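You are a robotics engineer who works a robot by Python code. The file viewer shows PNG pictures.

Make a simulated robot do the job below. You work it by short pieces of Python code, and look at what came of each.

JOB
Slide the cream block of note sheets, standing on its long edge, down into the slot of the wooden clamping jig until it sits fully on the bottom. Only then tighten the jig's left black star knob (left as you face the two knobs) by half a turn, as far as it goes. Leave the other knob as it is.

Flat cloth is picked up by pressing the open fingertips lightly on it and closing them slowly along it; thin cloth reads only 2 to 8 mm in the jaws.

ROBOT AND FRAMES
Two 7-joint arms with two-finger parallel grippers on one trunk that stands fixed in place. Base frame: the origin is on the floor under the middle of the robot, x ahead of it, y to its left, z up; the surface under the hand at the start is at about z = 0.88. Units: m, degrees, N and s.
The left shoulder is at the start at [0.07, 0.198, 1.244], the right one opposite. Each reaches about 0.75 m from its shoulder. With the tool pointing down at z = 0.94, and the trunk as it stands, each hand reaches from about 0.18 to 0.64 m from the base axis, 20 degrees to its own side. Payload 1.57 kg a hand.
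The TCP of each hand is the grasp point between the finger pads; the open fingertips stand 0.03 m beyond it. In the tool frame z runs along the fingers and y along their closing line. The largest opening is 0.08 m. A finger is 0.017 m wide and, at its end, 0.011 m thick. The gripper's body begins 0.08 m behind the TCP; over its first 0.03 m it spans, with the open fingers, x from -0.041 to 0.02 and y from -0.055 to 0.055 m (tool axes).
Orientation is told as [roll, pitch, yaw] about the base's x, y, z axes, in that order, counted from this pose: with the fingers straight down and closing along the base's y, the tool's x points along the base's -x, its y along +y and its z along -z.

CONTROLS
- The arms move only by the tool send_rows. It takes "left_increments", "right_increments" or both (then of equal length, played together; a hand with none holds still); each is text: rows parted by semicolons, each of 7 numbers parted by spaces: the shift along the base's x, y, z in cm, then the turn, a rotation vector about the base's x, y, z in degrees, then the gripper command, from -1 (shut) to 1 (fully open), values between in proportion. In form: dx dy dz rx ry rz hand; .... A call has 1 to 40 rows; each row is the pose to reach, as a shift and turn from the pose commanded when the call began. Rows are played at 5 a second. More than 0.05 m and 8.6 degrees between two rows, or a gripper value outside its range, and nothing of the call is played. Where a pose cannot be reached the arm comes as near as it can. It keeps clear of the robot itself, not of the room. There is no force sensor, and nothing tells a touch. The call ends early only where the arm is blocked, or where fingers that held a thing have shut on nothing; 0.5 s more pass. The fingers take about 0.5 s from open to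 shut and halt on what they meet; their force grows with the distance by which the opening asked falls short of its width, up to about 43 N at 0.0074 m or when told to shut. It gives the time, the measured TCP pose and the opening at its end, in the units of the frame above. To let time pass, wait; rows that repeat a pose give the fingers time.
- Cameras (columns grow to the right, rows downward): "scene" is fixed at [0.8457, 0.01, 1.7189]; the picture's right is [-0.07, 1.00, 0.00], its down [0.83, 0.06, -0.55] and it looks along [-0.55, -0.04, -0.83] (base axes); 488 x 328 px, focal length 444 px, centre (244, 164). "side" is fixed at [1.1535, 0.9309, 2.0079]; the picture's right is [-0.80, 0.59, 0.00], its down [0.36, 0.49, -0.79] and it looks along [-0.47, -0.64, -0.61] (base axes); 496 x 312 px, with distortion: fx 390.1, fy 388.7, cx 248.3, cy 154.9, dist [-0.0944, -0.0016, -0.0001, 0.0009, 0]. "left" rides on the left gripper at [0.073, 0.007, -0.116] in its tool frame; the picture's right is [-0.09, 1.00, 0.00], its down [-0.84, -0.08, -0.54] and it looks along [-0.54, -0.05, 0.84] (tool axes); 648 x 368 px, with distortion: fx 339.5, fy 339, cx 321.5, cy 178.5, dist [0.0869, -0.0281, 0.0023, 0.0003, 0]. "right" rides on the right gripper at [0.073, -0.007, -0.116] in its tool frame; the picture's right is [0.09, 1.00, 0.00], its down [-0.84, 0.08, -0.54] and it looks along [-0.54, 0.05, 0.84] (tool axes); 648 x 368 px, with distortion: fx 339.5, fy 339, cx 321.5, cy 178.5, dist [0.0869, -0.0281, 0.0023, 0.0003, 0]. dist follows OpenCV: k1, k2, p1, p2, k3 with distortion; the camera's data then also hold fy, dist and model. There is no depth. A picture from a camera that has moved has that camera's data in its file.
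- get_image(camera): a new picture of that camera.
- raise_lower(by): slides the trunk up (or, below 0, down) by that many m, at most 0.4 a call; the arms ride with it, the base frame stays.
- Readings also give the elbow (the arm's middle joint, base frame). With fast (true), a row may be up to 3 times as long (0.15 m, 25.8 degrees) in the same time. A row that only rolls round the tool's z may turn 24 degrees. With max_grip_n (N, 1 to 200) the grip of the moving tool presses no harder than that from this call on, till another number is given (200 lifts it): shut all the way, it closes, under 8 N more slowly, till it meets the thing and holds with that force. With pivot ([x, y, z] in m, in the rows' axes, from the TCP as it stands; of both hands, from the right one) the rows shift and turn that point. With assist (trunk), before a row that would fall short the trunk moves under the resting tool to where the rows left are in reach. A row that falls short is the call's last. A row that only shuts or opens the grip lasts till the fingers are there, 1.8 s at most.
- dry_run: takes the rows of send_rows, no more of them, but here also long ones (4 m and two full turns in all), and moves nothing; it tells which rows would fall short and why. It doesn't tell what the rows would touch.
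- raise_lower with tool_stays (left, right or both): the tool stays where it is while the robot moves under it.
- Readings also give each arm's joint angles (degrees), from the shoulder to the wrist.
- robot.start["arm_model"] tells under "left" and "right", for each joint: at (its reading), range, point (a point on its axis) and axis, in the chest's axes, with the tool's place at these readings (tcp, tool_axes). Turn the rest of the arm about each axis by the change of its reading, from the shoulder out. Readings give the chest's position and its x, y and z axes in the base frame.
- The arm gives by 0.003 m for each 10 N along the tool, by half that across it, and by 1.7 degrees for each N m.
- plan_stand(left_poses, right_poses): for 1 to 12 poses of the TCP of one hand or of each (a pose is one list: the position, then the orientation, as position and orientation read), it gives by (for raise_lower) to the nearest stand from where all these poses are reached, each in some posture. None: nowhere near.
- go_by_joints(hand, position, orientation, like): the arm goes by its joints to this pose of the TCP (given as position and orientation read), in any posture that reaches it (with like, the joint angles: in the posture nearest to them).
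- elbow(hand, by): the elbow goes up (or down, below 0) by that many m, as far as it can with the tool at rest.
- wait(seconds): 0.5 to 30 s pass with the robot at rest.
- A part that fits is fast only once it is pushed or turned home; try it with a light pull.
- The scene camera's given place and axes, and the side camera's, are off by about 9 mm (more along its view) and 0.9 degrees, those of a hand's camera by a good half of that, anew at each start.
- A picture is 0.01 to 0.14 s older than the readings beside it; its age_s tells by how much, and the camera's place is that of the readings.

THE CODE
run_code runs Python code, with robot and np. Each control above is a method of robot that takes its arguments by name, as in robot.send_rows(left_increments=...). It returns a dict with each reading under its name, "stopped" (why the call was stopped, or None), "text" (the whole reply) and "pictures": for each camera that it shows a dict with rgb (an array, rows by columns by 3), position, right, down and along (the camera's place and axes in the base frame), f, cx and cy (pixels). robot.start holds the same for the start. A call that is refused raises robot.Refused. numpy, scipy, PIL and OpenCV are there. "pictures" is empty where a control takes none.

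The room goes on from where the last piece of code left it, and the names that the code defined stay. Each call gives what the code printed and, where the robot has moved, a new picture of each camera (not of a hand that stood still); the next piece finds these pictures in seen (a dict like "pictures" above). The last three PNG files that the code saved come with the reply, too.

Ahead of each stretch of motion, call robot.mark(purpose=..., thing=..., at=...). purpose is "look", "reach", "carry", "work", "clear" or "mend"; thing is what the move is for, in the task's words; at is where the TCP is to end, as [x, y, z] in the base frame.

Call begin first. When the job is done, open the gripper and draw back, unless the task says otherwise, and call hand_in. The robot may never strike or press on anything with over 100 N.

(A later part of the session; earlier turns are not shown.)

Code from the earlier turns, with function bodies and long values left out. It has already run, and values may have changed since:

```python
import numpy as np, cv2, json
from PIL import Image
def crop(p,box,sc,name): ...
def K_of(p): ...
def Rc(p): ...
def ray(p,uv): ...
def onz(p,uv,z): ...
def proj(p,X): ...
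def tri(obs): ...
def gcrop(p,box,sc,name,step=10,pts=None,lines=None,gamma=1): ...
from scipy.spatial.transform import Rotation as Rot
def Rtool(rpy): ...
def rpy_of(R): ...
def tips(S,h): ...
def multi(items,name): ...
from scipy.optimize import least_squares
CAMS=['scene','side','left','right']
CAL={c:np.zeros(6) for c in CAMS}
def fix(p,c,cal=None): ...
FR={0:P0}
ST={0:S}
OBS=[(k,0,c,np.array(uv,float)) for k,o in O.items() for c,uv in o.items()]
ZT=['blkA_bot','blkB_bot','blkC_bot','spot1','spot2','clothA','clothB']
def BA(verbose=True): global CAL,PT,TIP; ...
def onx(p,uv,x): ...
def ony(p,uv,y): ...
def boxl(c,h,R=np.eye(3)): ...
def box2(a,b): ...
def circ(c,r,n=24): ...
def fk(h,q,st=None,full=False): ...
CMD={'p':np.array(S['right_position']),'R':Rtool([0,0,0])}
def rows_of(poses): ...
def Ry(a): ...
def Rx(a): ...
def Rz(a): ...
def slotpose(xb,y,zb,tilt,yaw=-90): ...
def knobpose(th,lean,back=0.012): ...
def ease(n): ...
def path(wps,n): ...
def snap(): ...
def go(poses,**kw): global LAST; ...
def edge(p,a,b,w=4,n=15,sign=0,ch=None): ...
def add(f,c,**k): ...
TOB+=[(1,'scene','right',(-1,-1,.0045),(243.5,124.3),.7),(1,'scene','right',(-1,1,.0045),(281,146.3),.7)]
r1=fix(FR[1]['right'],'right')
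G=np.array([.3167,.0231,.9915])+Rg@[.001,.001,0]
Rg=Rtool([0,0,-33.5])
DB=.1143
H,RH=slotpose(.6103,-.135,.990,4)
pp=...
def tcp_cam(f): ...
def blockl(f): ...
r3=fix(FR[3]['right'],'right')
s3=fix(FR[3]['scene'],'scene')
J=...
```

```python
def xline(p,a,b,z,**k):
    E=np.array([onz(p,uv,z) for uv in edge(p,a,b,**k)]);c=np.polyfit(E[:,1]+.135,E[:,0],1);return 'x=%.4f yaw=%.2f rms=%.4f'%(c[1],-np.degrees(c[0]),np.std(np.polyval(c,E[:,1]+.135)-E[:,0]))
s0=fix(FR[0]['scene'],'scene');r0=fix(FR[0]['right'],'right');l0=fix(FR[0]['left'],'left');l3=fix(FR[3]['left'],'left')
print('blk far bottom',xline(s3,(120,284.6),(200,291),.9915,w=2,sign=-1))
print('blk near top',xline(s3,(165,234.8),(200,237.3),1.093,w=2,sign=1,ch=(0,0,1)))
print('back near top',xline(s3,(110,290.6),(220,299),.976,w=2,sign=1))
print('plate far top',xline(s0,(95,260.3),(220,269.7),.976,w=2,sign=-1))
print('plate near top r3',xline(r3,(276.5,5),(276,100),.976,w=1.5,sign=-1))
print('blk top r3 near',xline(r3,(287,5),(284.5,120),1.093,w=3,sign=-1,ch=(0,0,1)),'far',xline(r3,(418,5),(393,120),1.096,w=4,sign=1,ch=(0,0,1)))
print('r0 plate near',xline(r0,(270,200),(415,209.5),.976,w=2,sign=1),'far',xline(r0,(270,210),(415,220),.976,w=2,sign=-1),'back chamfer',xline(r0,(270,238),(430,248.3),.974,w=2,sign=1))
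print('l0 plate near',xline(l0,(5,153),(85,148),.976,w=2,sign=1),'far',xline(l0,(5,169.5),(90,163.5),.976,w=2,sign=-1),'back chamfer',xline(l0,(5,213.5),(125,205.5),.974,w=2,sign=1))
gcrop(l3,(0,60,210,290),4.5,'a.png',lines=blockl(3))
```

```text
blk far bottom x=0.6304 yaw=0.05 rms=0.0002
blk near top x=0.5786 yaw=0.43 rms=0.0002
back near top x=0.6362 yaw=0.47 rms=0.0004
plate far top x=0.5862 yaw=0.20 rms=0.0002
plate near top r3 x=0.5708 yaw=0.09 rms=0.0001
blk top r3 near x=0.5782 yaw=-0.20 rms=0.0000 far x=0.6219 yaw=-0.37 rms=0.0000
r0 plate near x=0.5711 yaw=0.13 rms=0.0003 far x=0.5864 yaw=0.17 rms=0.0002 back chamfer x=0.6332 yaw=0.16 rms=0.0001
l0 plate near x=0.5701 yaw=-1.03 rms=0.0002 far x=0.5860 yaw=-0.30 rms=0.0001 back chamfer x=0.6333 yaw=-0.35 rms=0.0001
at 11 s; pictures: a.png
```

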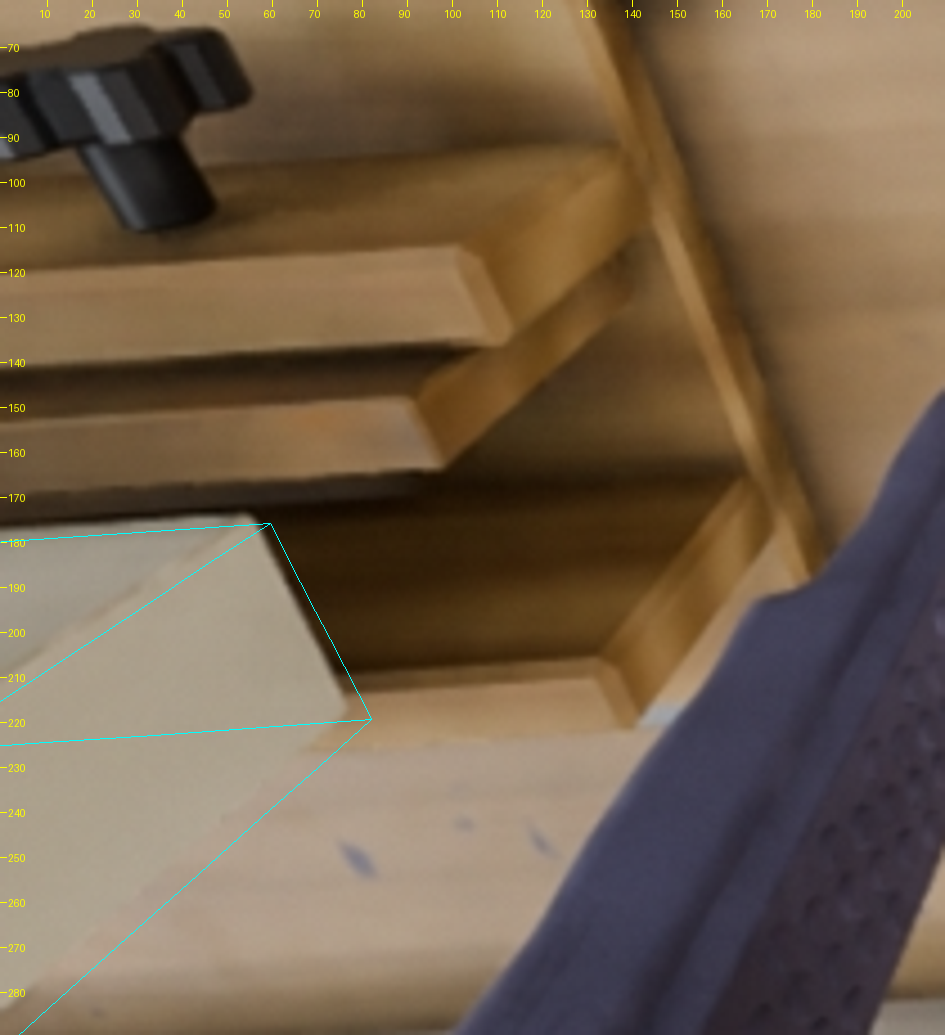

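```python
print('floor',onx(l0,(165,165),.6333),onx(l0,(0,176),.6333),onx(r1,(383,274.5),.5475))
XS=.6119
def insp(d,t): return (*slotpose(XS+max(d,0)/2*np.radians(t),-.135,.976-d,t,yaw=-89.7),-1)
full=path([insp(-.005,3.5),insp(.012,2.9),insp(.04,2.0),insp(.079,1.4)],14)
print(robot.dry_run(right_increments=rows_of(full))['text'])
go(path([insp(-.005,3.5),insp(.010,2.9)],6));f=snap();print(f,tcp_cam(f))
gcrop(fix(FR[f]['scene'],'scene'),(65,220,255,328),7,'a.png',lines=blockl(f))
gcrop(fix(FR[f]['left'],'left'),(0,60,210,290),4.5,'b.png',lines=blockl(f))
```

```text
floor [ 0.6333 -0.0238  0.9002] [ 0.6333 -0.2079  0.8988] [ 0.5475 -0.0247  0.8965]
every row is in reach
clock: 13.6
left_position: [0.5255, 0.1668, 1.1292]
left_orientation: [0.0, 0.2, 0.1]
left_grip_width: 0.0796
left_joint angles: [82.1, 33.7, -60.6, 88.5, 82.0, -114.5, 51.3]
left_elbow: [0.294, 0.3147, 1.2249]
right_position: [0.6042, -0.1342, 1.0801]
right_orientation: [2.7, 0.1, -90.0]
right_grip_width: 0.0437
right_joint angles: [96.1, 12.6, -93.1, 25.4, -86.4, 91.7, -77.3]
right_elbow: [0.3201, -0.2294, 1.2684]
right joints allow a turn about the tool's z of: [250.0, -90.0]
trunk travel left (down, up): [-0.817, 0.123]
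chest position: [0.0057, 0.0002, 1.2433]
chest axes: [[1.0, 0.0, -0.0046], [0.0, 1.0, -0.0001], [0.0046, 0.0001, 1.0]]
stopped None cmd [ 0.6064 -0.135   1.0802] [  2.9     -0.0152 -89.7004]
4 [ 0.6054 -0.1324  1.08  ]
at 14 s; pictures: scene, right, side, a.png, b.png
```

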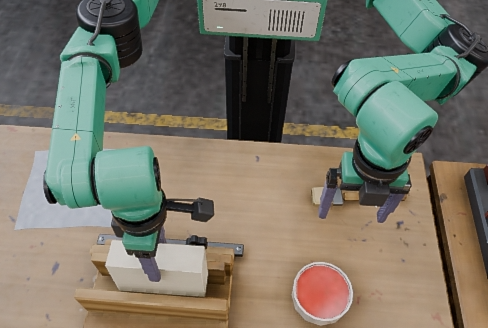

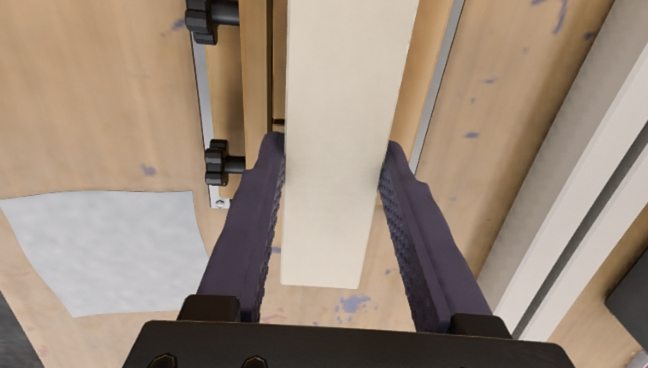

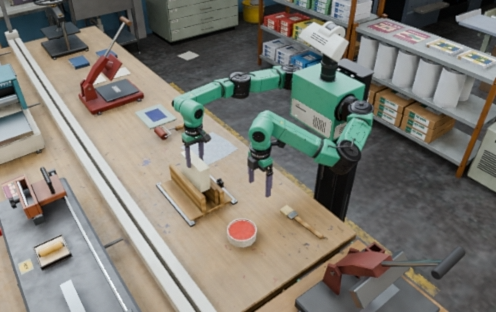

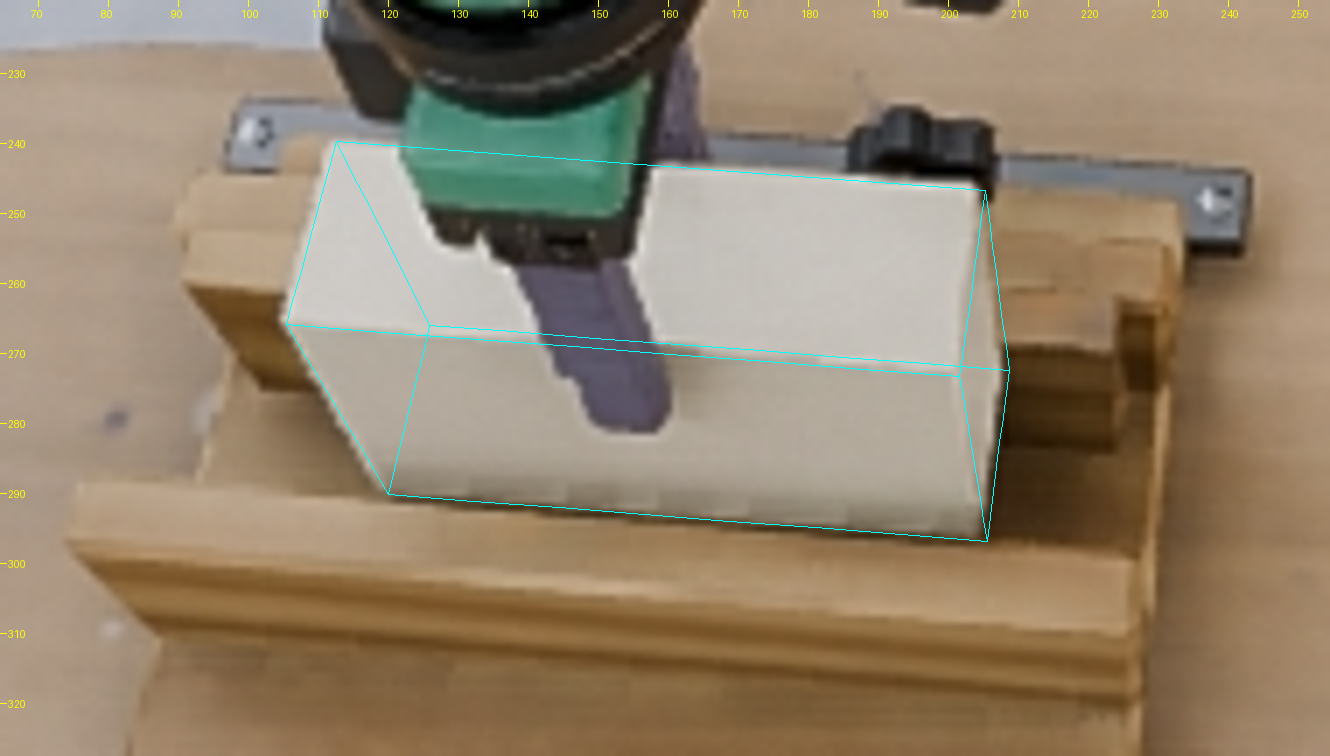

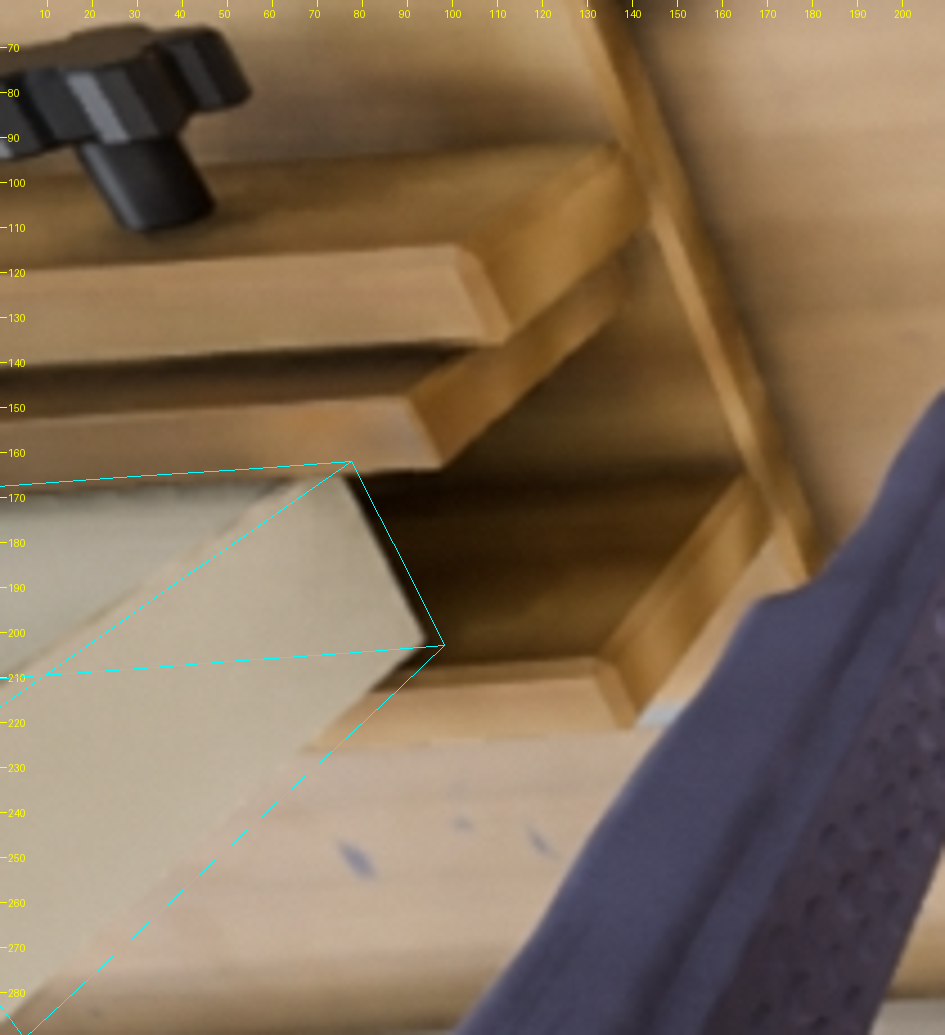

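```python
pp=path([insp(.04,2.0),insp(.080,1.4)],10)
print(robot.dry_run(right_increments=rows_of(pp))['text'])
go(pp);f=snap();print(f,tcp_cam(f))
gcrop(fix(FR[f]['scene'],'scene'),(65,220,255,328),7,'a.png',lines=blockl(f))
gcrop(fix(FR[f]['left'],'left'),(0,60,210,290),4.5,'b.png',gamma=.7)
```

```text
every row is in reach
clock: 16.0
left_position: [0.5251, 0.1666, 1.1294]
left_orientation: [0.0, 0.2, 0.1]
left_grip_width: 0.0796
left_joint angles: [82.1, 33.7, -60.6, 88.4, 81.9, -114.5, 51.3]
left_elbow: [0.294, 0.3147, 1.2249]
right_position: [0.6082, -0.1333, 1.012]
right_orientation: [1.7, 0.2, -89.9]
right_grip_width: 0.0437
right_joint angles: [88.5, 8.4, -93.8, 17.4, -86.8, 85.6, -81.1]
right_elbow: [0.3229, -0.2061, 1.238]
right joints allow a turn about the tool's z of: [250.0, -90.0]
trunk travel left (down, up): [-0.817, 0.123]
chest position: [0.0053, 0.0001, 1.2433]
chest axes: [[1.0, 0.0, -0.0042], [0.0, 1.0, 0.0], [0.0042, 0.0, 1.0]]
stopped None cmd [ 0.6101 -0.135   1.0103] [  1.4     -0.0073 -89.7001]
5 [ 0.6089 -0.1313  1.0123]
at 16 s; pictures: scene, right, side, a.png, b.png
```

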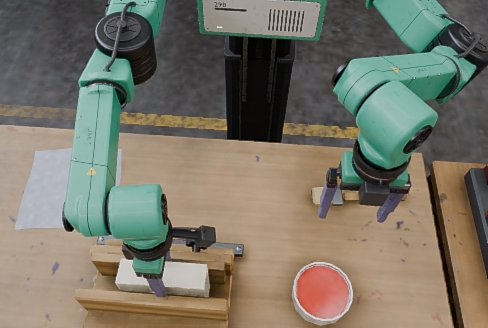

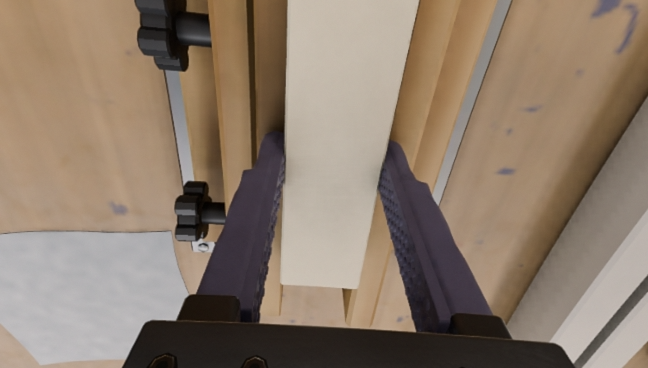

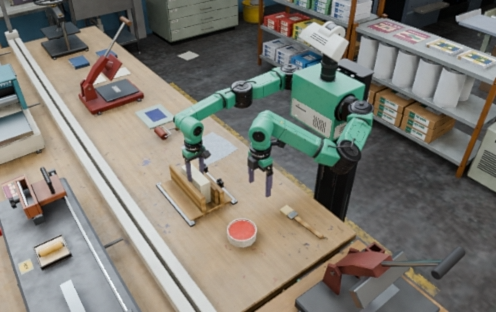

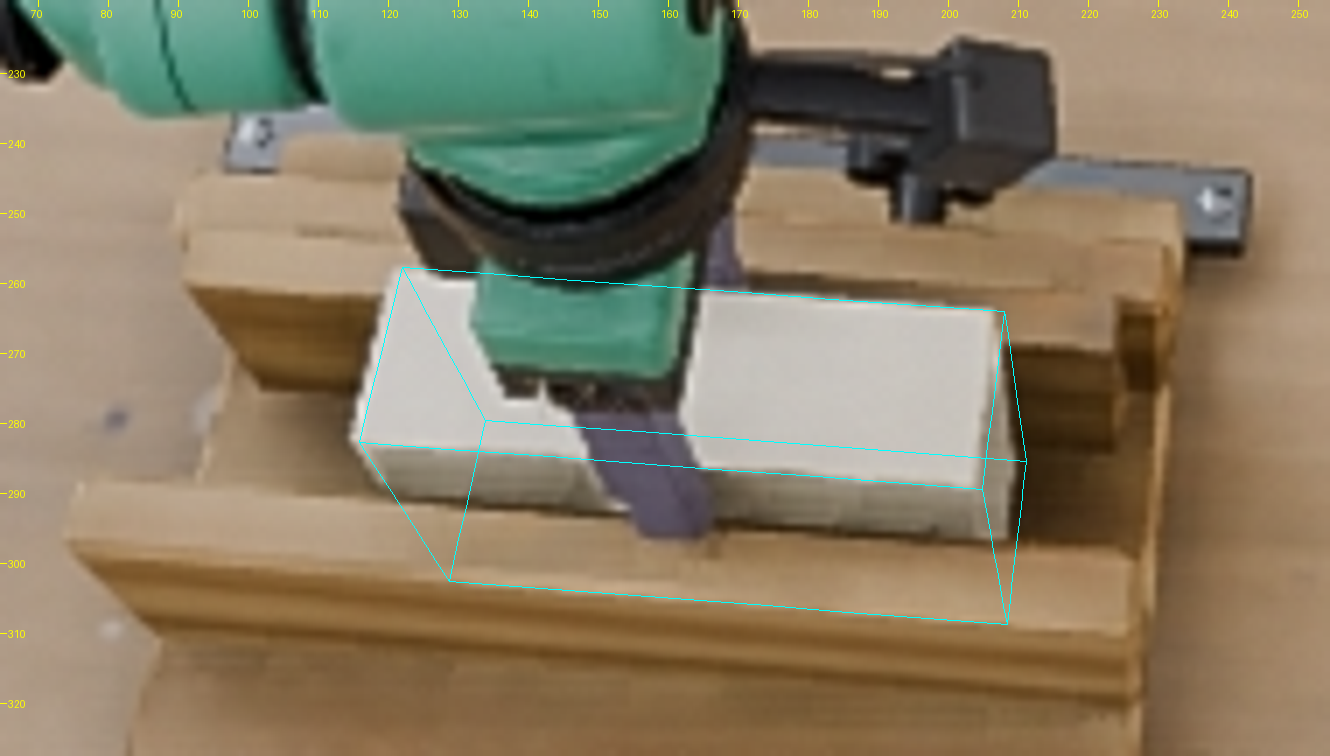

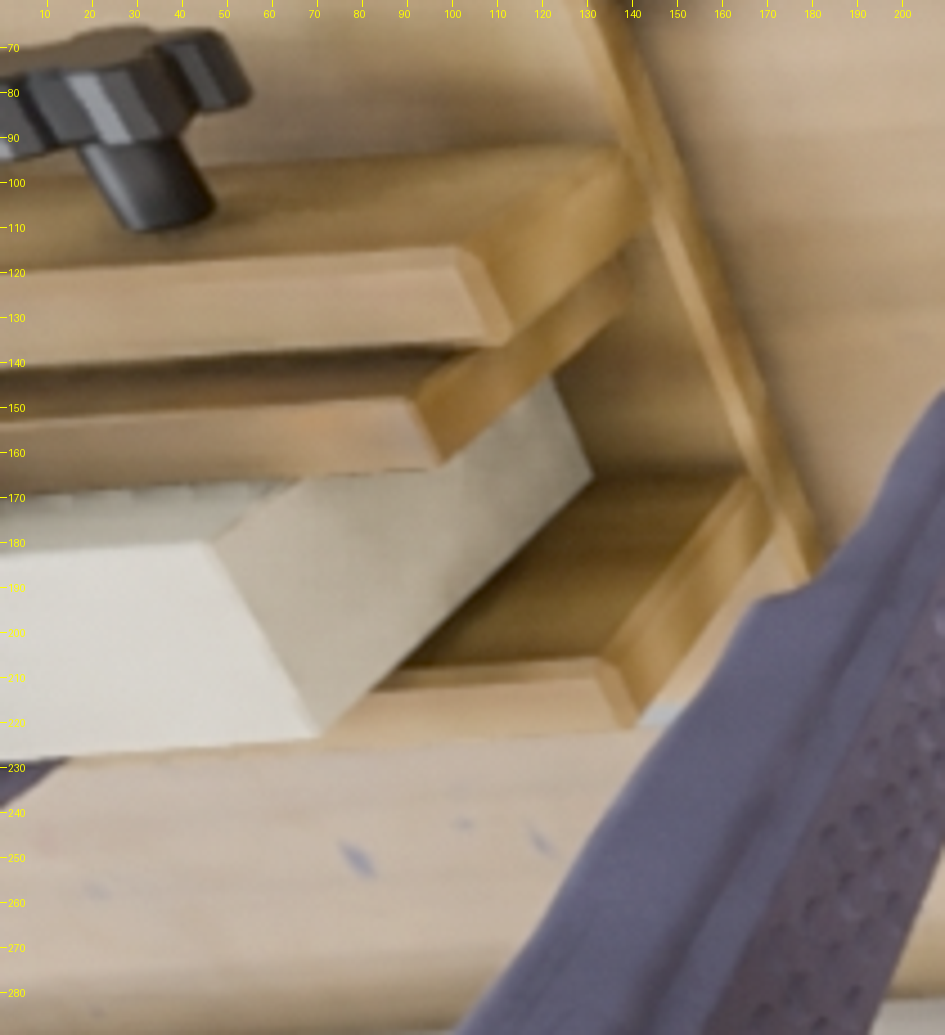

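```python
from scipy.optimize import minimize
def cyls(k):
    x0,x1,yc,zc,al,rc,rl,r0=k
    C=[(yc-rc*np.sin(np.radians(al+72*i)),zc+rc*np.cos(np.radians(al+72*i)),rl,x0,x1) for i in range(5)]
    return C+[(yc,zc,r0,x0,x1),(yc,zc,.0078,x1,.548)]
tt=np.linspace(0,2*np.pi,20,endpoint=False)
def sil(p,k,box,ss=4):
    M=np.zeros(((box[3]-box[1])*ss,(box[2]-box[0])*ss),np.uint8)
    P=np.concatenate([np.c_[np.full(20,x),y+r*np.cos(tt),z+r*np.sin(tt)] for y,z,r,a,b in cyls(k) for x in(a,b)])
    U=((proj(p,P)-box[:2]+.5)*ss-.5).reshape(-1,40,2)
    for u in U: cv2.fillConvexPoly(M,cv2.convexHull(np.round(u*16).astype(np.int32)),255,shift=4)
    return M
def dark(p,box):
    a=np.asarray(p['rgb'])[box[1]:box[3],box[0]:box[2]].astype(float)
    return np.clip((34-(a[...,0]-a[...,2]))/20,0,1)*np.clip((115-a[...,2])/25,0,1)
def cost(k,V):
    return sum(np.sum(w*(cv2.resize(sil(p,k,b),m.shape[::-1],interpolation=cv2.INTER_AREA)/255.-m)**2) for p,b,m,w in V)
def view(f,c,box,w=1):
    p=fix(FR[f][c],c);return (p,box,dark(p,box),w)
def showk(V,k,name,H=420):
    ims=[]
    for p,b,m,w in V:
        ss=max(2,int(H/(b[3]-b[1])));a=(255*(np.asarray(p['rgb'])[b[1]:b[3],b[0]:b[2]]/255.)**.7).astype(np.uint8)
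        a=cv2.resize(a,None,fx=ss,fy=ss,interpolation=cv2.INTER_CUBIC)
        cs,_=cv2.findContours(sil(p,k,b,ss),cv2.RETR_LIST,cv2.CHAIN_APPROX_NONE);cv2.drawContours(a,cs,-1,(0,255,255),1)
        n='t%d.jpg'%len(ims);Image.fromarray(a).save(n,quality=95);ims.append(n)
    multi(ims,name)
V=[view(1,'right',(295,284,345,325),3),view(0,'left',(0,60,65,113)),view(5,'right',(128,0,208,72),.5),view(0,'right',(385,143,409,183),2)]
k0=np.array([.517,.530,-.091,.937,13,.0145,.0065,.014]);scl=np.array([.001]*4+[3]+[.001]*3)
s=minimize(lambda d:cost(k0+d*scl,V),np.zeros(8),method='Powell',options=dict(xtol=.02,ftol=1e-4));KN=k0+s.x*scl;print(KN,s.fun)
showk(V,KN,'a.png')
```

```text
[ 0.5154  0.5271 -0.0907  0.9378 16.4129  0.0142  0.0065  0.0148] 478.15879611226455
at 16 s; pictures: a.png
```

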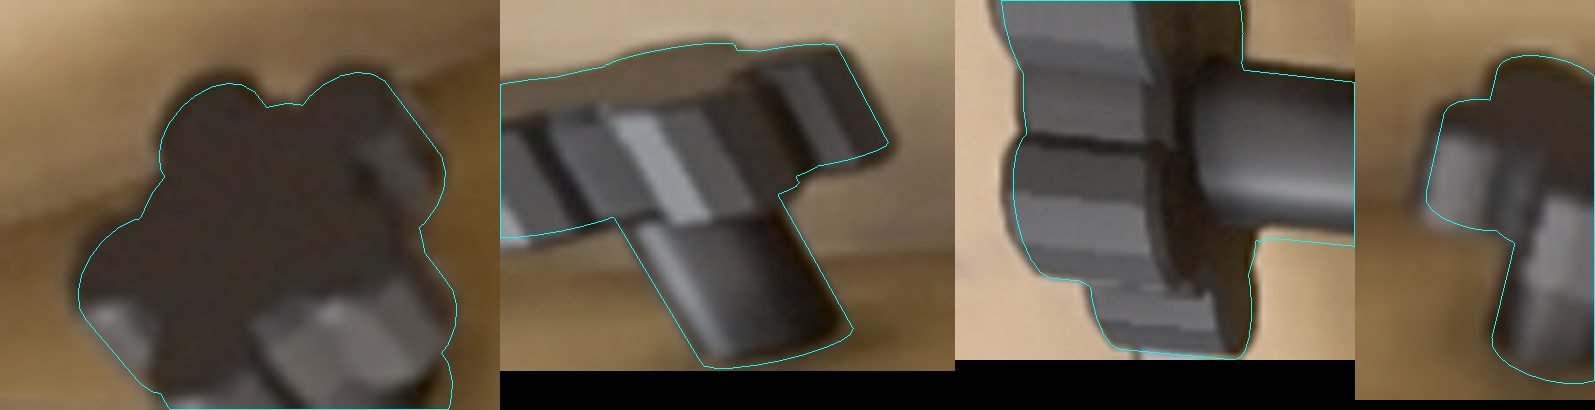

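```python
OFF=np.array([-.0005,.001,.001])
KC=np.array([.5212,-.0907,.9378]);LEAN=40
def kp(th,back=0,side=0,g=.3):
    R=Rx(th)@Ry(-LEAN)@Rtool([0,0,0]);return (KC-OFF-R[:,2]*(.018+back)+R[:,1]*side,R,g)
TH0=-37.6
p0,Rn=CMD['p'].copy(),CMD['R'].copy()
up=(p0+[-.002,0,.042],Ry(-2)@Rn,.5)
CMD['g']=.5
rel=[(p0,Rn,.5)]
fly=path([up,(np.array([.545,-.105,1.06]),Rx(-8)@Ry(-16)@Rtool([0,0,-55]),.45),(np.array([.485,-.06,1.02]),Rx(-26)@Ry(-33)@Rtool([0,0,-14]),.33),kp(TH0,.035,.001)],24)
print(robot.dry_run(right_increments=rows_of(rel+fly+[kp(t) for t in(TH0,-10,20,58,20,-15,-50,-15,20,45)]))['text'])
for p,R,g in fly:
    T=np.array([p+R@[x,s*(.04*(g+1)/2+.011),.03] for x in(-.0085,.0085) for s in(-1,1)]);print(p,T[:,0].max().round(3),T[:,2].min().round(3))
```

```text
every row is in reach
[ 0.6101 -0.135   1.0125] 0.652 0.981
[ 0.61   -0.135   1.0195] 0.652 0.988
[ 0.6097 -0.135   1.031 ] 0.652 1.0
[ 0.6091 -0.135   1.0446] 0.651 1.013
[ 0.6079 -0.135   1.0525] 0.651 1.02
[ 0.604  -0.1337  1.0547] 0.648 1.021
[ 0.5953 -0.13    1.0567] 0.64 1.022
[ 0.5822 -0.1241  1.0583] 0.628 1.022
[ 0.5665 -0.1165  1.0594] 0.613 1.022
[ 0.5512 -0.1085  1.0599] 0.596 1.023
[ 0.5388 -0.1011  1.0596] 0.582 1.024
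[ 0.5257 -0.092   1.0565] 0.567 1.023
[ 0.5124 -0.082   1.0509] 0.551 1.02
[ 0.5005 -0.0727  1.0435] 0.537 1.01
[ 0.4915 -0.0654  1.0351] 0.526 0.999
[ 0.4862 -0.061   1.0264] 0.518 0.989
[ 0.485  -0.06    1.0181] 0.516 0.979
[ 0.4851 -0.0603  1.0084] 0.514 0.967
[ 0.4853 -0.061   0.9979] 0.513 0.956
[ 0.4858 -0.0622  0.988 ] 0.513 0.945
[ 0.4864 -0.0636  0.9797] 0.513 0.935
[ 0.487  -0.0649  0.9735] 0.513 0.929
[ 0.4875 -0.0658  0.9696] 0.513 0.925
[ 0.4876 -0.0661  0.9684] 0.513 0.923
at 16 s; pictures: scene, side
```

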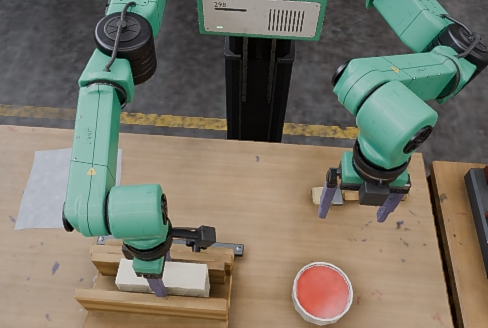

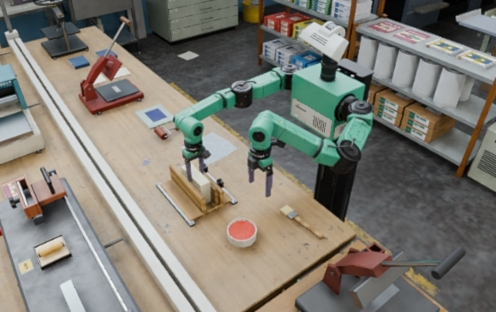

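```python
def maxstep(pp):
    Rs=[CMD['R']]+[q[1] for q in pp];return max(np.degrees(Rot.from_matrix(b@a.T).magnitude()) for a,b in zip(Rs[:-1],Rs[1:]))
wp=[up,(np.array([.545,-.105,1.06]),Rx(-8)@Ry(-16)@Rtool([0,0,-55]),.45),(np.array([.485,-.06,1.02]),Rx(-26)@Ry(-33)@Rtool([0,0,-14]),.33),kp(TH0,.035,.001)]
n=22
while maxstep(path(wp,n))>8.3:n+=1
fly=path(wp,n);print(n)
robot.mark(purpose='clear',thing='cream block of note sheets',at=[float(v) for v in up[0]])
go(rel);f=snap();print(f,tcp_cam(f))
assert LAST['right_grip_width']>.054
robot.mark(purpose='reach',thing="jig's left black star knob",at=[float(v) for v in kp(TH0)[0]])
go(fly);f=snap();print(f,tcp_cam(f))
gcrop(fix(FR[f]['left'],'left'),(0,60,210,290),4.5,'b.png',gamma=.7)
```

```text
30
clock: 16.7
left_position: [0.5264, 0.1665, 1.1295]
left_orientation: [0.0, 0.1, 0.1]
left_grip_width: 0.0796
left_joint angles: [82.0, 33.6, -60.7, 88.3, 81.9, -114.5, 51.3]
left_elbow: [0.294, 0.3147, 1.2249]
right_position: [0.6075, -0.1336, 1.0114]
right_orientation: [1.5, 0.1, -89.9]
right_grip_width: 0.0597
right_joint angles: [88.4, 8.2, -93.8, 16.9, -86.7, 85.6, -81.4]
right_elbow: [0.3225, -0.2067, 1.2356]
right joints allow a turn about the tool's z of: [250.0, -90.0]
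trunk travel left (down, up): [-0.817, 0.123]
chest position: [0.0042, 0.0004, 1.2438]
chest axes: [[1.0, 0.0, -0.0036], [0.0, 1.0, -0.0003], [0.0036, 0.0003, 1.0]]
stopped None cmd [ 0.6101 -0.135   1.0103] [  1.4     -0.0073 -89.7001]
6 [ 0.608  -0.1317  1.0122]
clock: 23.8
left_position: [0.5265, 0.1668, 1.1295]
left_orientation: [0.0, 0.1, 0.1]
left_grip_width: 0.0796
left_joint angles: [82.1, 33.5, -60.7, 88.1, 81.9, -114.5, 51.1]
left_elbow: [0.2895, 0.3171, 1.225]
right_position: [0.4865, -0.065, 0.9695]
right_orientation: [-45.1, -30.5, 27.2]
right_grip_width: 0.054
right_joint angles: [101.0, 3.7, -122.9, 89.8, -123.0, 88.3, -100.7]
right_elbow: [0.3216, -0.1928, 1.2769]
right joints allow a turn about the tool's z of: [300.0, -80.0]
trunk travel left (down, up): [-0.817, 0.123]
chest position: [0.004, 0.0006, 1.2442]
chest axes: [[1.0, 0.0, -0.0032], [0.0, 1.0, -0.0006], [0.0032, 0.0006, 1.0]]
stopped None cmd [ 0.4876 -0.0661  0.9684] [-45.1514 -30.6155  27.1112]
7 [ 0.4848 -0.0647  0.9703]
at 24 s; pictures: scene, right, side, b.png
```

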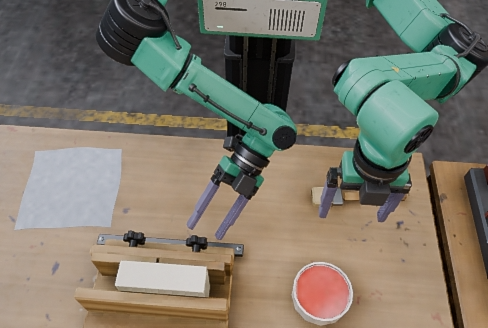

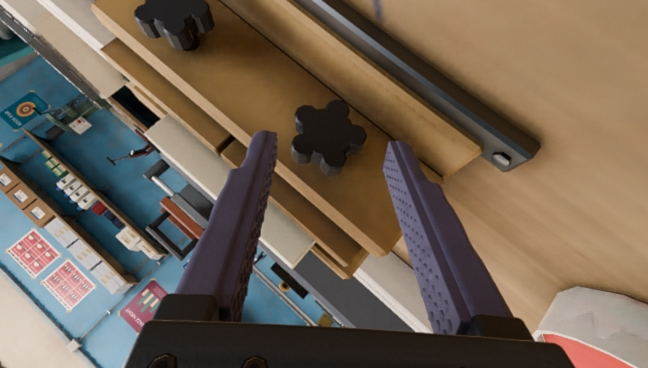

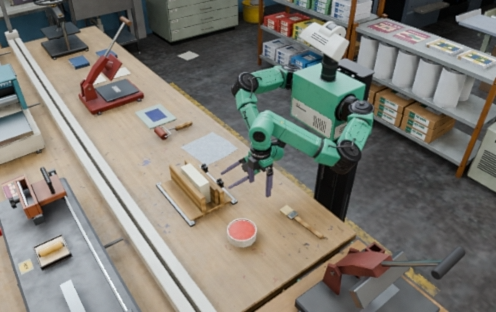

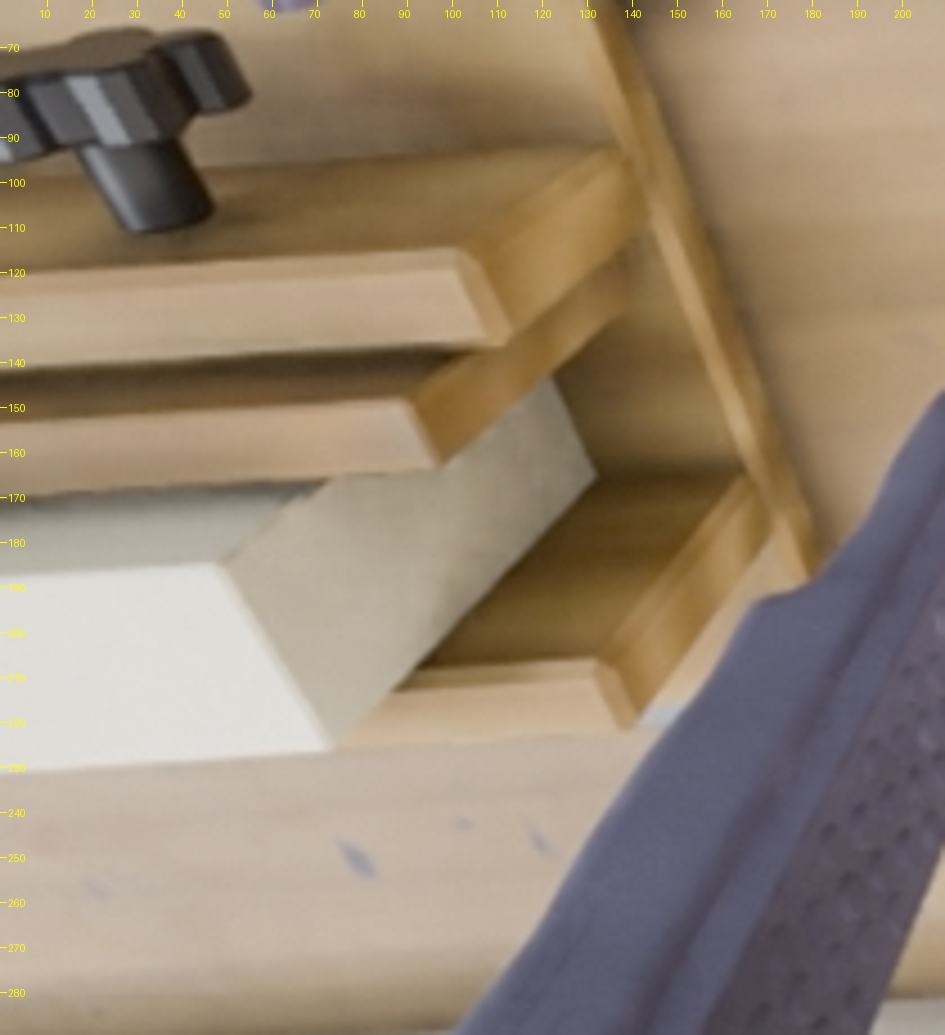

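```python
def kbox(f,k,m=8):
    p=fix(FR[f]['right'],'right');U=proj(p,[[x,k[2]+.021*np.cos(t),k[3]+.021*np.sin(t)] for t in tt for x in k[:2]])
    a=np.maximum(np.floor(U.min(0)-m),0).astype(int);b=np.minimum(np.ceil(U.max(0)+m),[648,368]).astype(int);return (a[0],a[1],b[0],b[1])
def fitk(V,k0,idx):
    def mk(d):k=k0.copy();k[idx]+=d*scl[idx];return k
    s=minimize(lambda d:cost(mk(d),V),np.zeros(len(idx)),method='Powell',options=dict(xtol=.02,ftol=1e-4));return mk(s.x),s.fun
V7=[view(7,'right',kbox(7,KN))]
K7,c=fitk(V7,KN,[2,3,4,5,6,7]);print(K7,c)
KR=KN.copy();KR[2]=-.2105
VR=[view(7,'right',kbox(7,KR))];KR7,c=fitk(VR,np.r_[KR[:5],K7[5:]],[2,3,4]);print(KR7,c)
showk(V7,K7,'a.png',700);showk(VR,KR7,'b.png',500)
r7=fix(FR[7]['right'],'right');print(proj(r7,PT['screwL']))
s7=fix(FR[7]['scene'],'scene');gcrop(s7,(100,190,260,310),7,'c.png',pts=tips(ST[7],'right'))
l7=fix(FR[7]['left'],'left')
print('block top corners',tri([(l7,(48.5,184.3)),(s7,(207.2,265.5))]),tri([(l7,(73.5,226.3)),(s7,(204,290.5))]))
```

```text
[ 0.5154  0.5271 -0.0913  0.9417 17.9672  0.0144  0.0065  0.0144] 56.1438209857747
[ 0.5154  0.5271 -0.2098  0.9416 18.7011  0.0144  0.0065  0.0144] 75.25952511034218
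[[508.1497 150.7757]]
block top corners (array([ 0.5883, -0.0597,  0.9995]), [array([-0.1, -0. ]), array([0., 0.])]) (array([ 0.6315, -0.0598,  1.0004]), [array([0.1, 0. ]), array([-0., -0.])])
at 24 s; pictures: a.png, b.png, c.png
```

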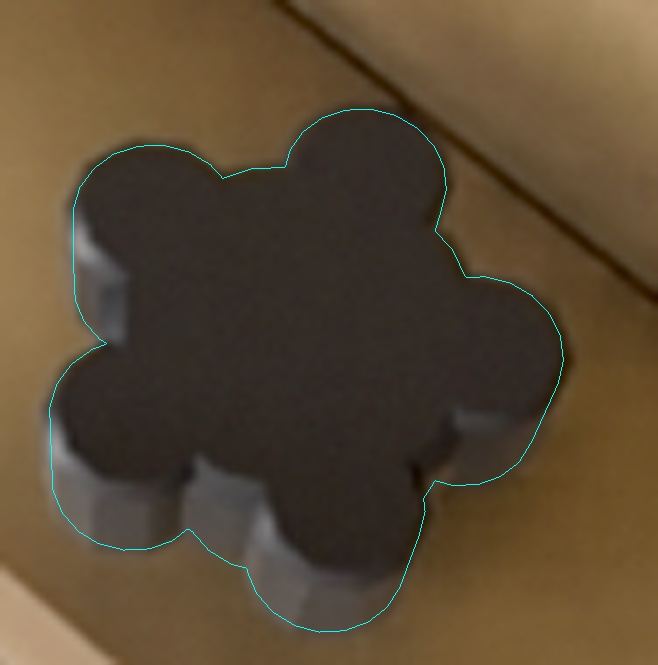

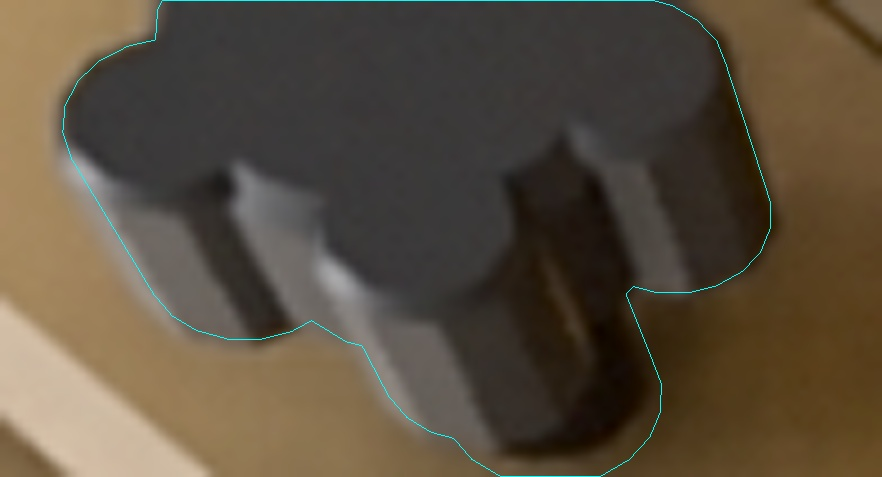

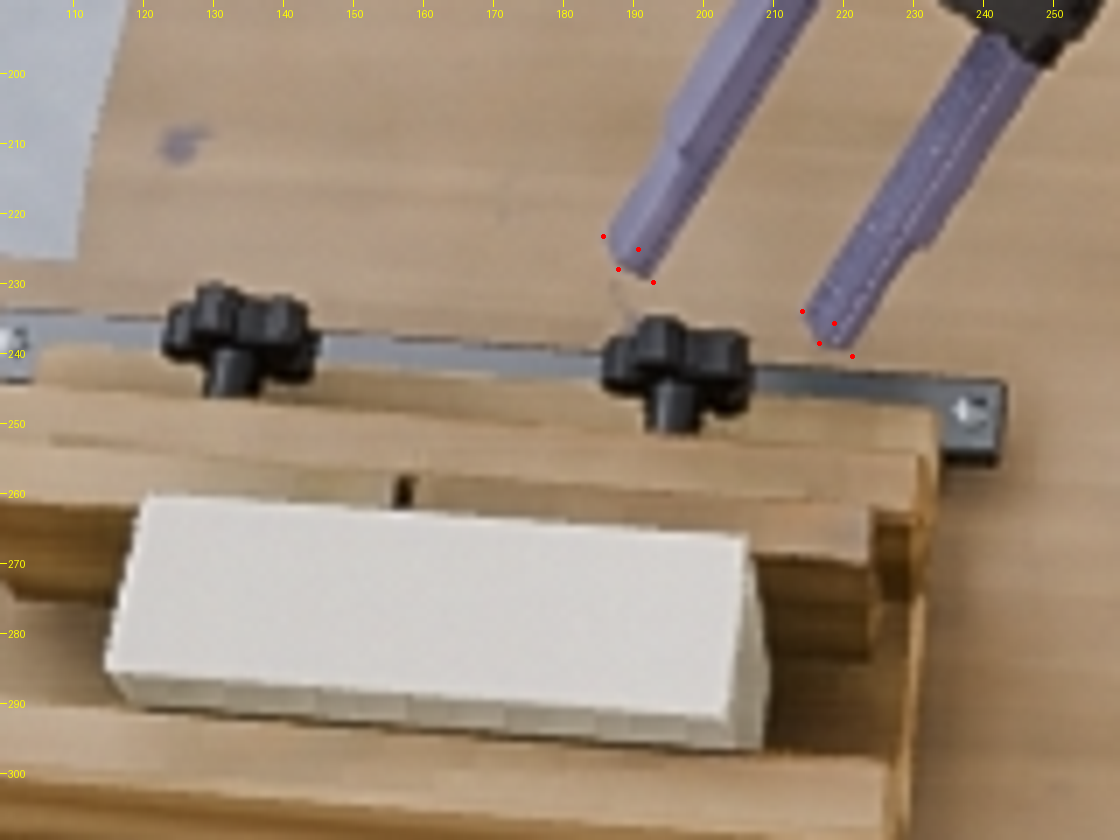

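```python
gcrop(r7,(470,120,560,190),7,'t1.jpg');gcrop(FR[5]['right'],(100,170,235,275),5,'t2.jpg');gcrop(FR[4]['right'],(130,130,240,230),5,'t3.jpg');multi(['t1.jpg','t2.jpg','t3.jpg'],'a.png')
gcrop(r7,(200,120,490,300),4.5,'b.png',pts=[PT[k] for k in('plateL_near','gap_near')]+[[.5883,-.0597,.9995]])
```

```text
at 24 s; pictures: a.png, b.png
```

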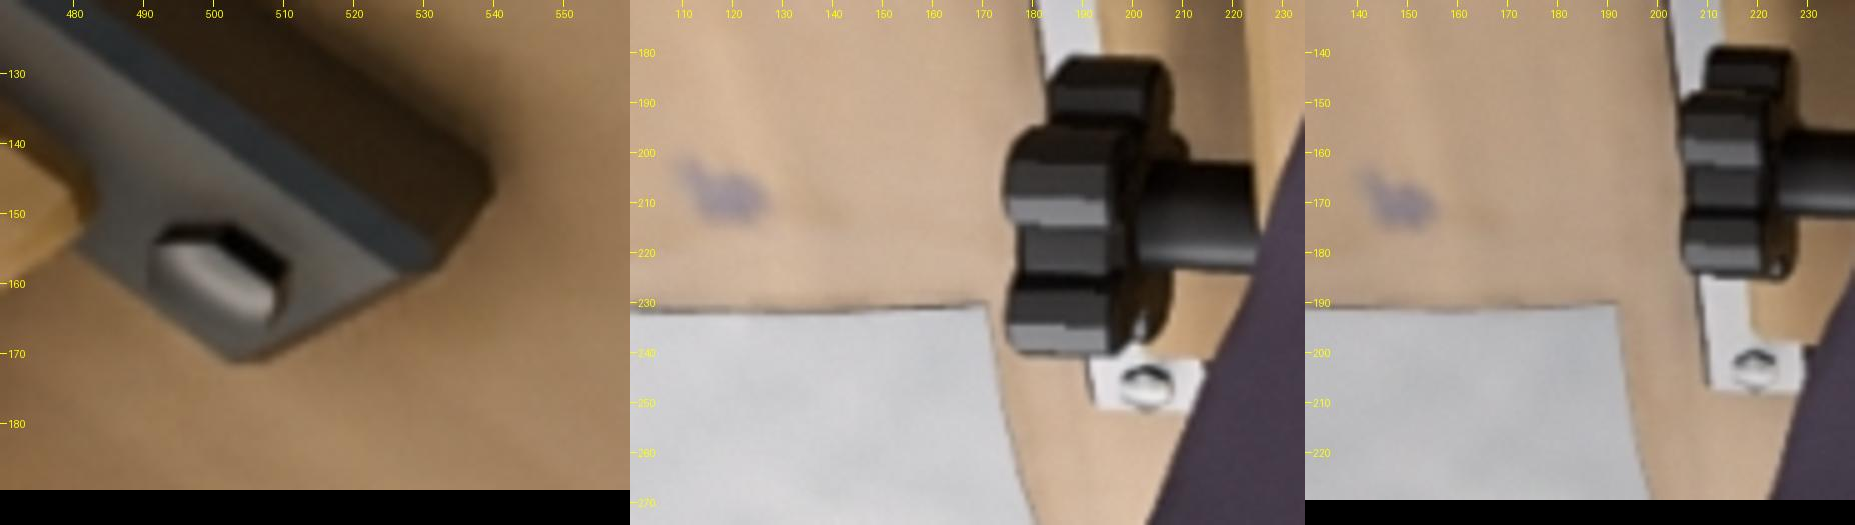

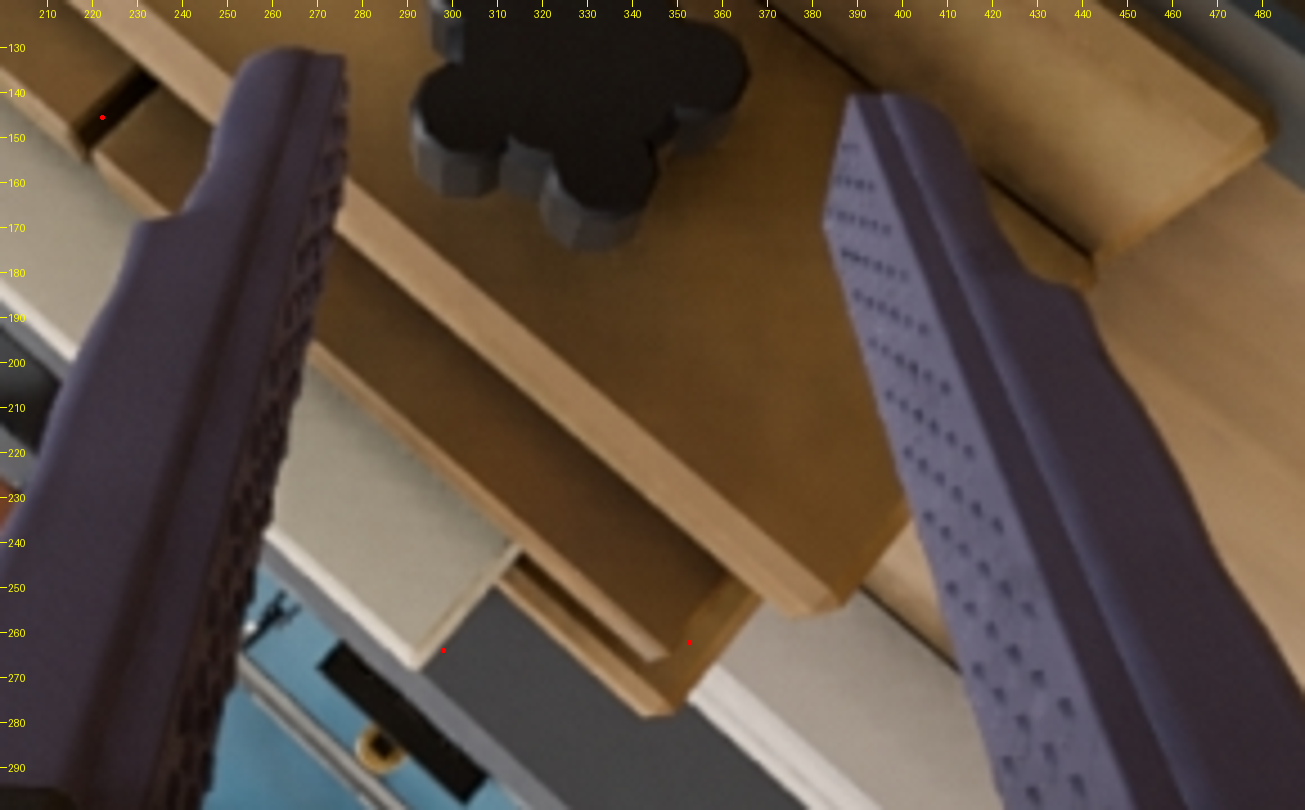

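```python
add(7,'right',screwL=(500.5,158.5),plateL_near=(347,265),gap_near=(219.3,152),kL=proj(r7,K7[[0,2,3]])[0],kR=proj(r7,KR7[[0,2,3]])[0],b2=(292.5,267))
add(7,'left',b2=(48.5,184.3),screwL=(135.5,45));add(7,'scene',b2=(207.2,265.5))
OBS.pop(-2)
add(5,'right',screwR=(202.8,247),clothA=(170.7,230.3),spot1=(118,209));add(4,'right',screwR=(219.5,203.5),clothA=(191.8,190),spot1=(149,170.5));add(3,'right',screwR=(223.5,193),clothA=(196.5,181),ink=(185.5,21.5))
Kb=K7.copy();Kb[3]=.938
for f,c,box,nm,idx in((1,'right',(295,284,345,325),'kL',[2,3]),(0,'left',(0,60,65,113),'kL',None),(5,'right',(128,0,208,72),'kL',None),(0,'right',(290,138,335,176),'kR',[2,3])):
    v=view(f,c,box);k=Kb.copy()
    if nm=='kR':k[2]=-.21
    if idx:k,_=fitk([v],k,idx)
    else:
        mk=lambda d:k+np.array([d[0],d[0],d[1],0,0,0,0,0])*.001
        k=mk(minimize(lambda d:cost(mk(d),[v]),[0,0],method='Powell').x)
    add(f,c,**{nm:proj(v[0],k[[0,2,3]])[0]})
TOB+=[(7,'right','right',(1,-1,0),(276,132),1),(7,'right','right',(1,1,0),(388,140.7),1),(7,'right','right',(-1,1,0),(382.5,169),1.5),(7,'scene','right',(-1,-1,.0045),(190.7,228.3),.7),(7,'scene','right',(-1,1,.0045),(218,238.8),.7),(3,'scene','right',(0,1,.008),(152.5,273.3),1)]
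def BA2():
    global CAL,PT,TIP,DF
    names=sorted({o[0] for o in OBS});fs=sorted({o[1] for o in OBS if o[2]=='right'})
    X0=[tri([(fix(FR[f][c],c),uv) for k,f,c,uv in OBS if k==n])[0] for n in names]
    x0=np.concatenate([np.concatenate([CAL[c] for c in CAMS]),TIP,np.zeros(6*len(fs)),np.ravel(X0)]);n0=27+6*len(fs)
    def res(x,show=False):
        cal={c:x[6*i:6*i+6] for i,c in enumerate(CAMS)};hw,tz,zt=x[24:27];X=dict(zip(names,x[n0:].reshape(-1,3)));df=dict(zip(fs,x[27:n0].reshape(-1,6)))
        cache={}
        def cam(f,c):
            if (f,c) not in cache: cache[f,c]=fix(FR[f][c],c,{c:cal[c]+(df[f] if c=='right' else 0)})
            return cache[f,c]
        r=[]
        for k,f,c,uv in OBS:
            e=proj(cam(f,c),X[k])[0]-uv; r+=list(e/.7)
            if show and np.abs(e).max()>1.2: print(k,f,c,e)
        for f,c,h,(sx,sy,t),uv,s in TOB:
            st=ST[f];p=np.array(st[h+'_position'])
            if h=='right':p=tcp_cam(f) if c=='right' else (p+tcp_cam(f))/2
            Y=p+Rtool(st[h+'_orientation'])@[sx*hw,sy*(st[h+'_grip_width']/2+t),tz]
            e=proj(fix(FR[f][c],c,cal),Y)[0]-uv; r+=list(e/s)
            if show and np.abs(e).max()>1.2: print('tip',f,c,h,e)
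        for c in CAMS:
            k=1 if c in('scene','side') else .6
            r+=list(cal[c][:3]/(np.array([.007,.007,.011])*k))+list(cal[c][3:]/np.radians(.7*k))
        for f in fs:r+=list(df[f][:3]/.0008)+list(df[f][3:]/np.radians(.12))
        r+=[(hw-.008)/.001,(tz-.0295)/.001,(zt-.88)/.006]+[(X[k][2]-zt)/.001 for k in ZT]
        return np.array(r)
    s=least_squares(res,x0,x_scale=.01,loss='soft_l1',f_scale=2);res(s.x,True)
    x=s.x;CAL={c:x[6*i:6*i+6] for i,c in enumerate(CAMS)};PT=dict(zip(names,x[n0:].reshape(-1,3)));TIP=x[24:27];DF=dict(zip(fs,x[27:n0].reshape(-1,6)))
    print('cost',s.cost,TIP)
    for c in CAMS:print(c,CAL[c][:3]*1000,np.degrees(CAL[c][3:]))
    for f in fs:print(f,Rc(FR[f]['right']).T@DF[f][:3]*1000,np.degrees(DF[f][3:]))
    for k in names:print(k,PT[k])
BA2()
```

```text
bowl 0 scene [-0.1861 -1.5227]
tip 0 left left [1.3647 0.1801]
tip 0 left left [-1.2892 -0.3509]
tip 0 scene right [-1.2837 -0.3008]
cost 32.881070890146454 [0.0079 0.0291 0.8804]
scene [ 1.5939 -1.6979 -9.7842] [-0.4366  0.5778 -0.6281]
side [ 0.7934 -0.524   2.7519] [-0.0988  0.6541  0.1801]
left [-0.6342 -6.5663 10.0231] [-0.0861 -0.4638 -0.4324]
right [-3.9802 -2.2533 -5.7501] [ 0.3629 -0.269   0.3631]
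0 [-0.2909  0.2631 -0.0216] [0.0449 0.0107 0.0629]
1 [ 0.447  -0.2839  0.0854] [-0.0577  0.0211  0.0012]
3 [-0.0691  0.4194  0.0713] [ 0.041  -0.0222  0.0221]
4 [-0.3935 -0.1159  0.3362] [-0.0371 -0.0752 -0.0169]
5 [ 0.1503 -0.4028 -0.1111] [-0.014   0.0395 -0.0116]
7 [-0.3571 -0.2679 -0.8039] [ 0.0649  0.0391 -0.0368]
b2 [ 0.5884 -0.0596  1.0019]
backL_far [ 0.6511 -0.0231  0.9793]
backL_near [ 0.6357 -0.0239  0.978 ]
blkA_bot [ 0.3681 -0.0331  0.8806]
blkA_top [ 0.3679 -0.0334  0.9839]
blkB_bot [0.3922 0.0024 0.8804]
blkB_top [0.3919 0.0026 0.9842]
blkC_bot [0.268  0.084  0.8805]
blkC_top [0.2671 0.0831 0.9832]
blkD_top [0.242  0.0469 0.9828]
bowl [0.587  0.1501 0.9172]
clothA [ 0.478  -0.2805  0.8805]
clothB [ 0.4989 -0.4754  0.8808]
clothC [ 0.2825 -0.3     0.8816]
gap_far [ 0.5862 -0.1498  0.9791]
gap_near [ 0.5722 -0.1496  0.9782]
ink [ 0.4887 -0.1108  0.8797]
kL [ 0.5174 -0.0907  0.9393]
kR [ 0.5166 -0.2097  0.9395]
plateL_far [ 0.5859 -0.0325  0.979 ]
plateL_near [ 0.5716 -0.0335  0.9788]
plateR_far [ 0.5861 -0.2665  0.9784]
plateR_near [ 0.5717 -0.2667  0.9774]
screwL [ 0.5095 -0.0122  0.893 ]
screwR [ 0.5096 -0.2883  0.8929]
spot1 [ 0.4373 -0.2571  0.8807]
spot2 [ 0.6475 -0.2962  0.8803]
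at 24 s; pictures: none, as the robot has not moved
```

```python
OFF=np.array([-.0015,.0011,.0011]);KC=np.array([.523,-.0907,.9394]);TH0=-36
e=kp(TH0,0,.0013)
go(path([e],6)+[(e[0],e[1],-1)],max_grip_n=35);f=snap();print(f,tcp_cam(f))
K7[[0,1,2,3]]=[.5173,.529,-.0907,.9394]
Vn=[view(f,'right',kbox(f,K7,25))];showk(Vn,K7,'a.png',800)
gcrop(fix(FR[f]['left'],'left'),(0,0,210,200),4.5,'b.png',gamma=.7)
```

```text
clock: 26.3
left_position: [0.5268, 0.167, 1.1294]
left_orientation: [0.0, 0.2, 0.1]
left_grip_width: 0.0796
left_joint angles: [82.1, 33.6, -60.7, 88.2, 81.9, -114.5, 51.2]
left_elbow: [0.2895, 0.3171, 1.225]
right_position: [0.5134, -0.0808, 0.9485]
right_orientation: [-43.5, -31.4, 26.2]
right_grip_width: 0.0393
right_joint angles: [98.7, 5.8, -125.0, 85.7, -125.7, 82.5, -101.9]
right_elbow: [0.319, -0.2028, 1.2638]
right joints allow a turn about the tool's z of: [300.0, -70.0]
trunk travel left (down, up): [-0.817, 0.123]
chest position: [0.0039, 0.0016, 1.2439]
chest axes: [[1.0, 0.0001, -0.0037], [-0.0001, 1.0, -0.0008], [0.0037, 0.0008, 1.0]]
stopped None cmd [ 0.5129 -0.0826  0.9487] [-43.484 -31.334  26.253]
8 [ 0.5137 -0.0804  0.95  ]
at 26 s; pictures: scene, right, side, a.png, b.png
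```

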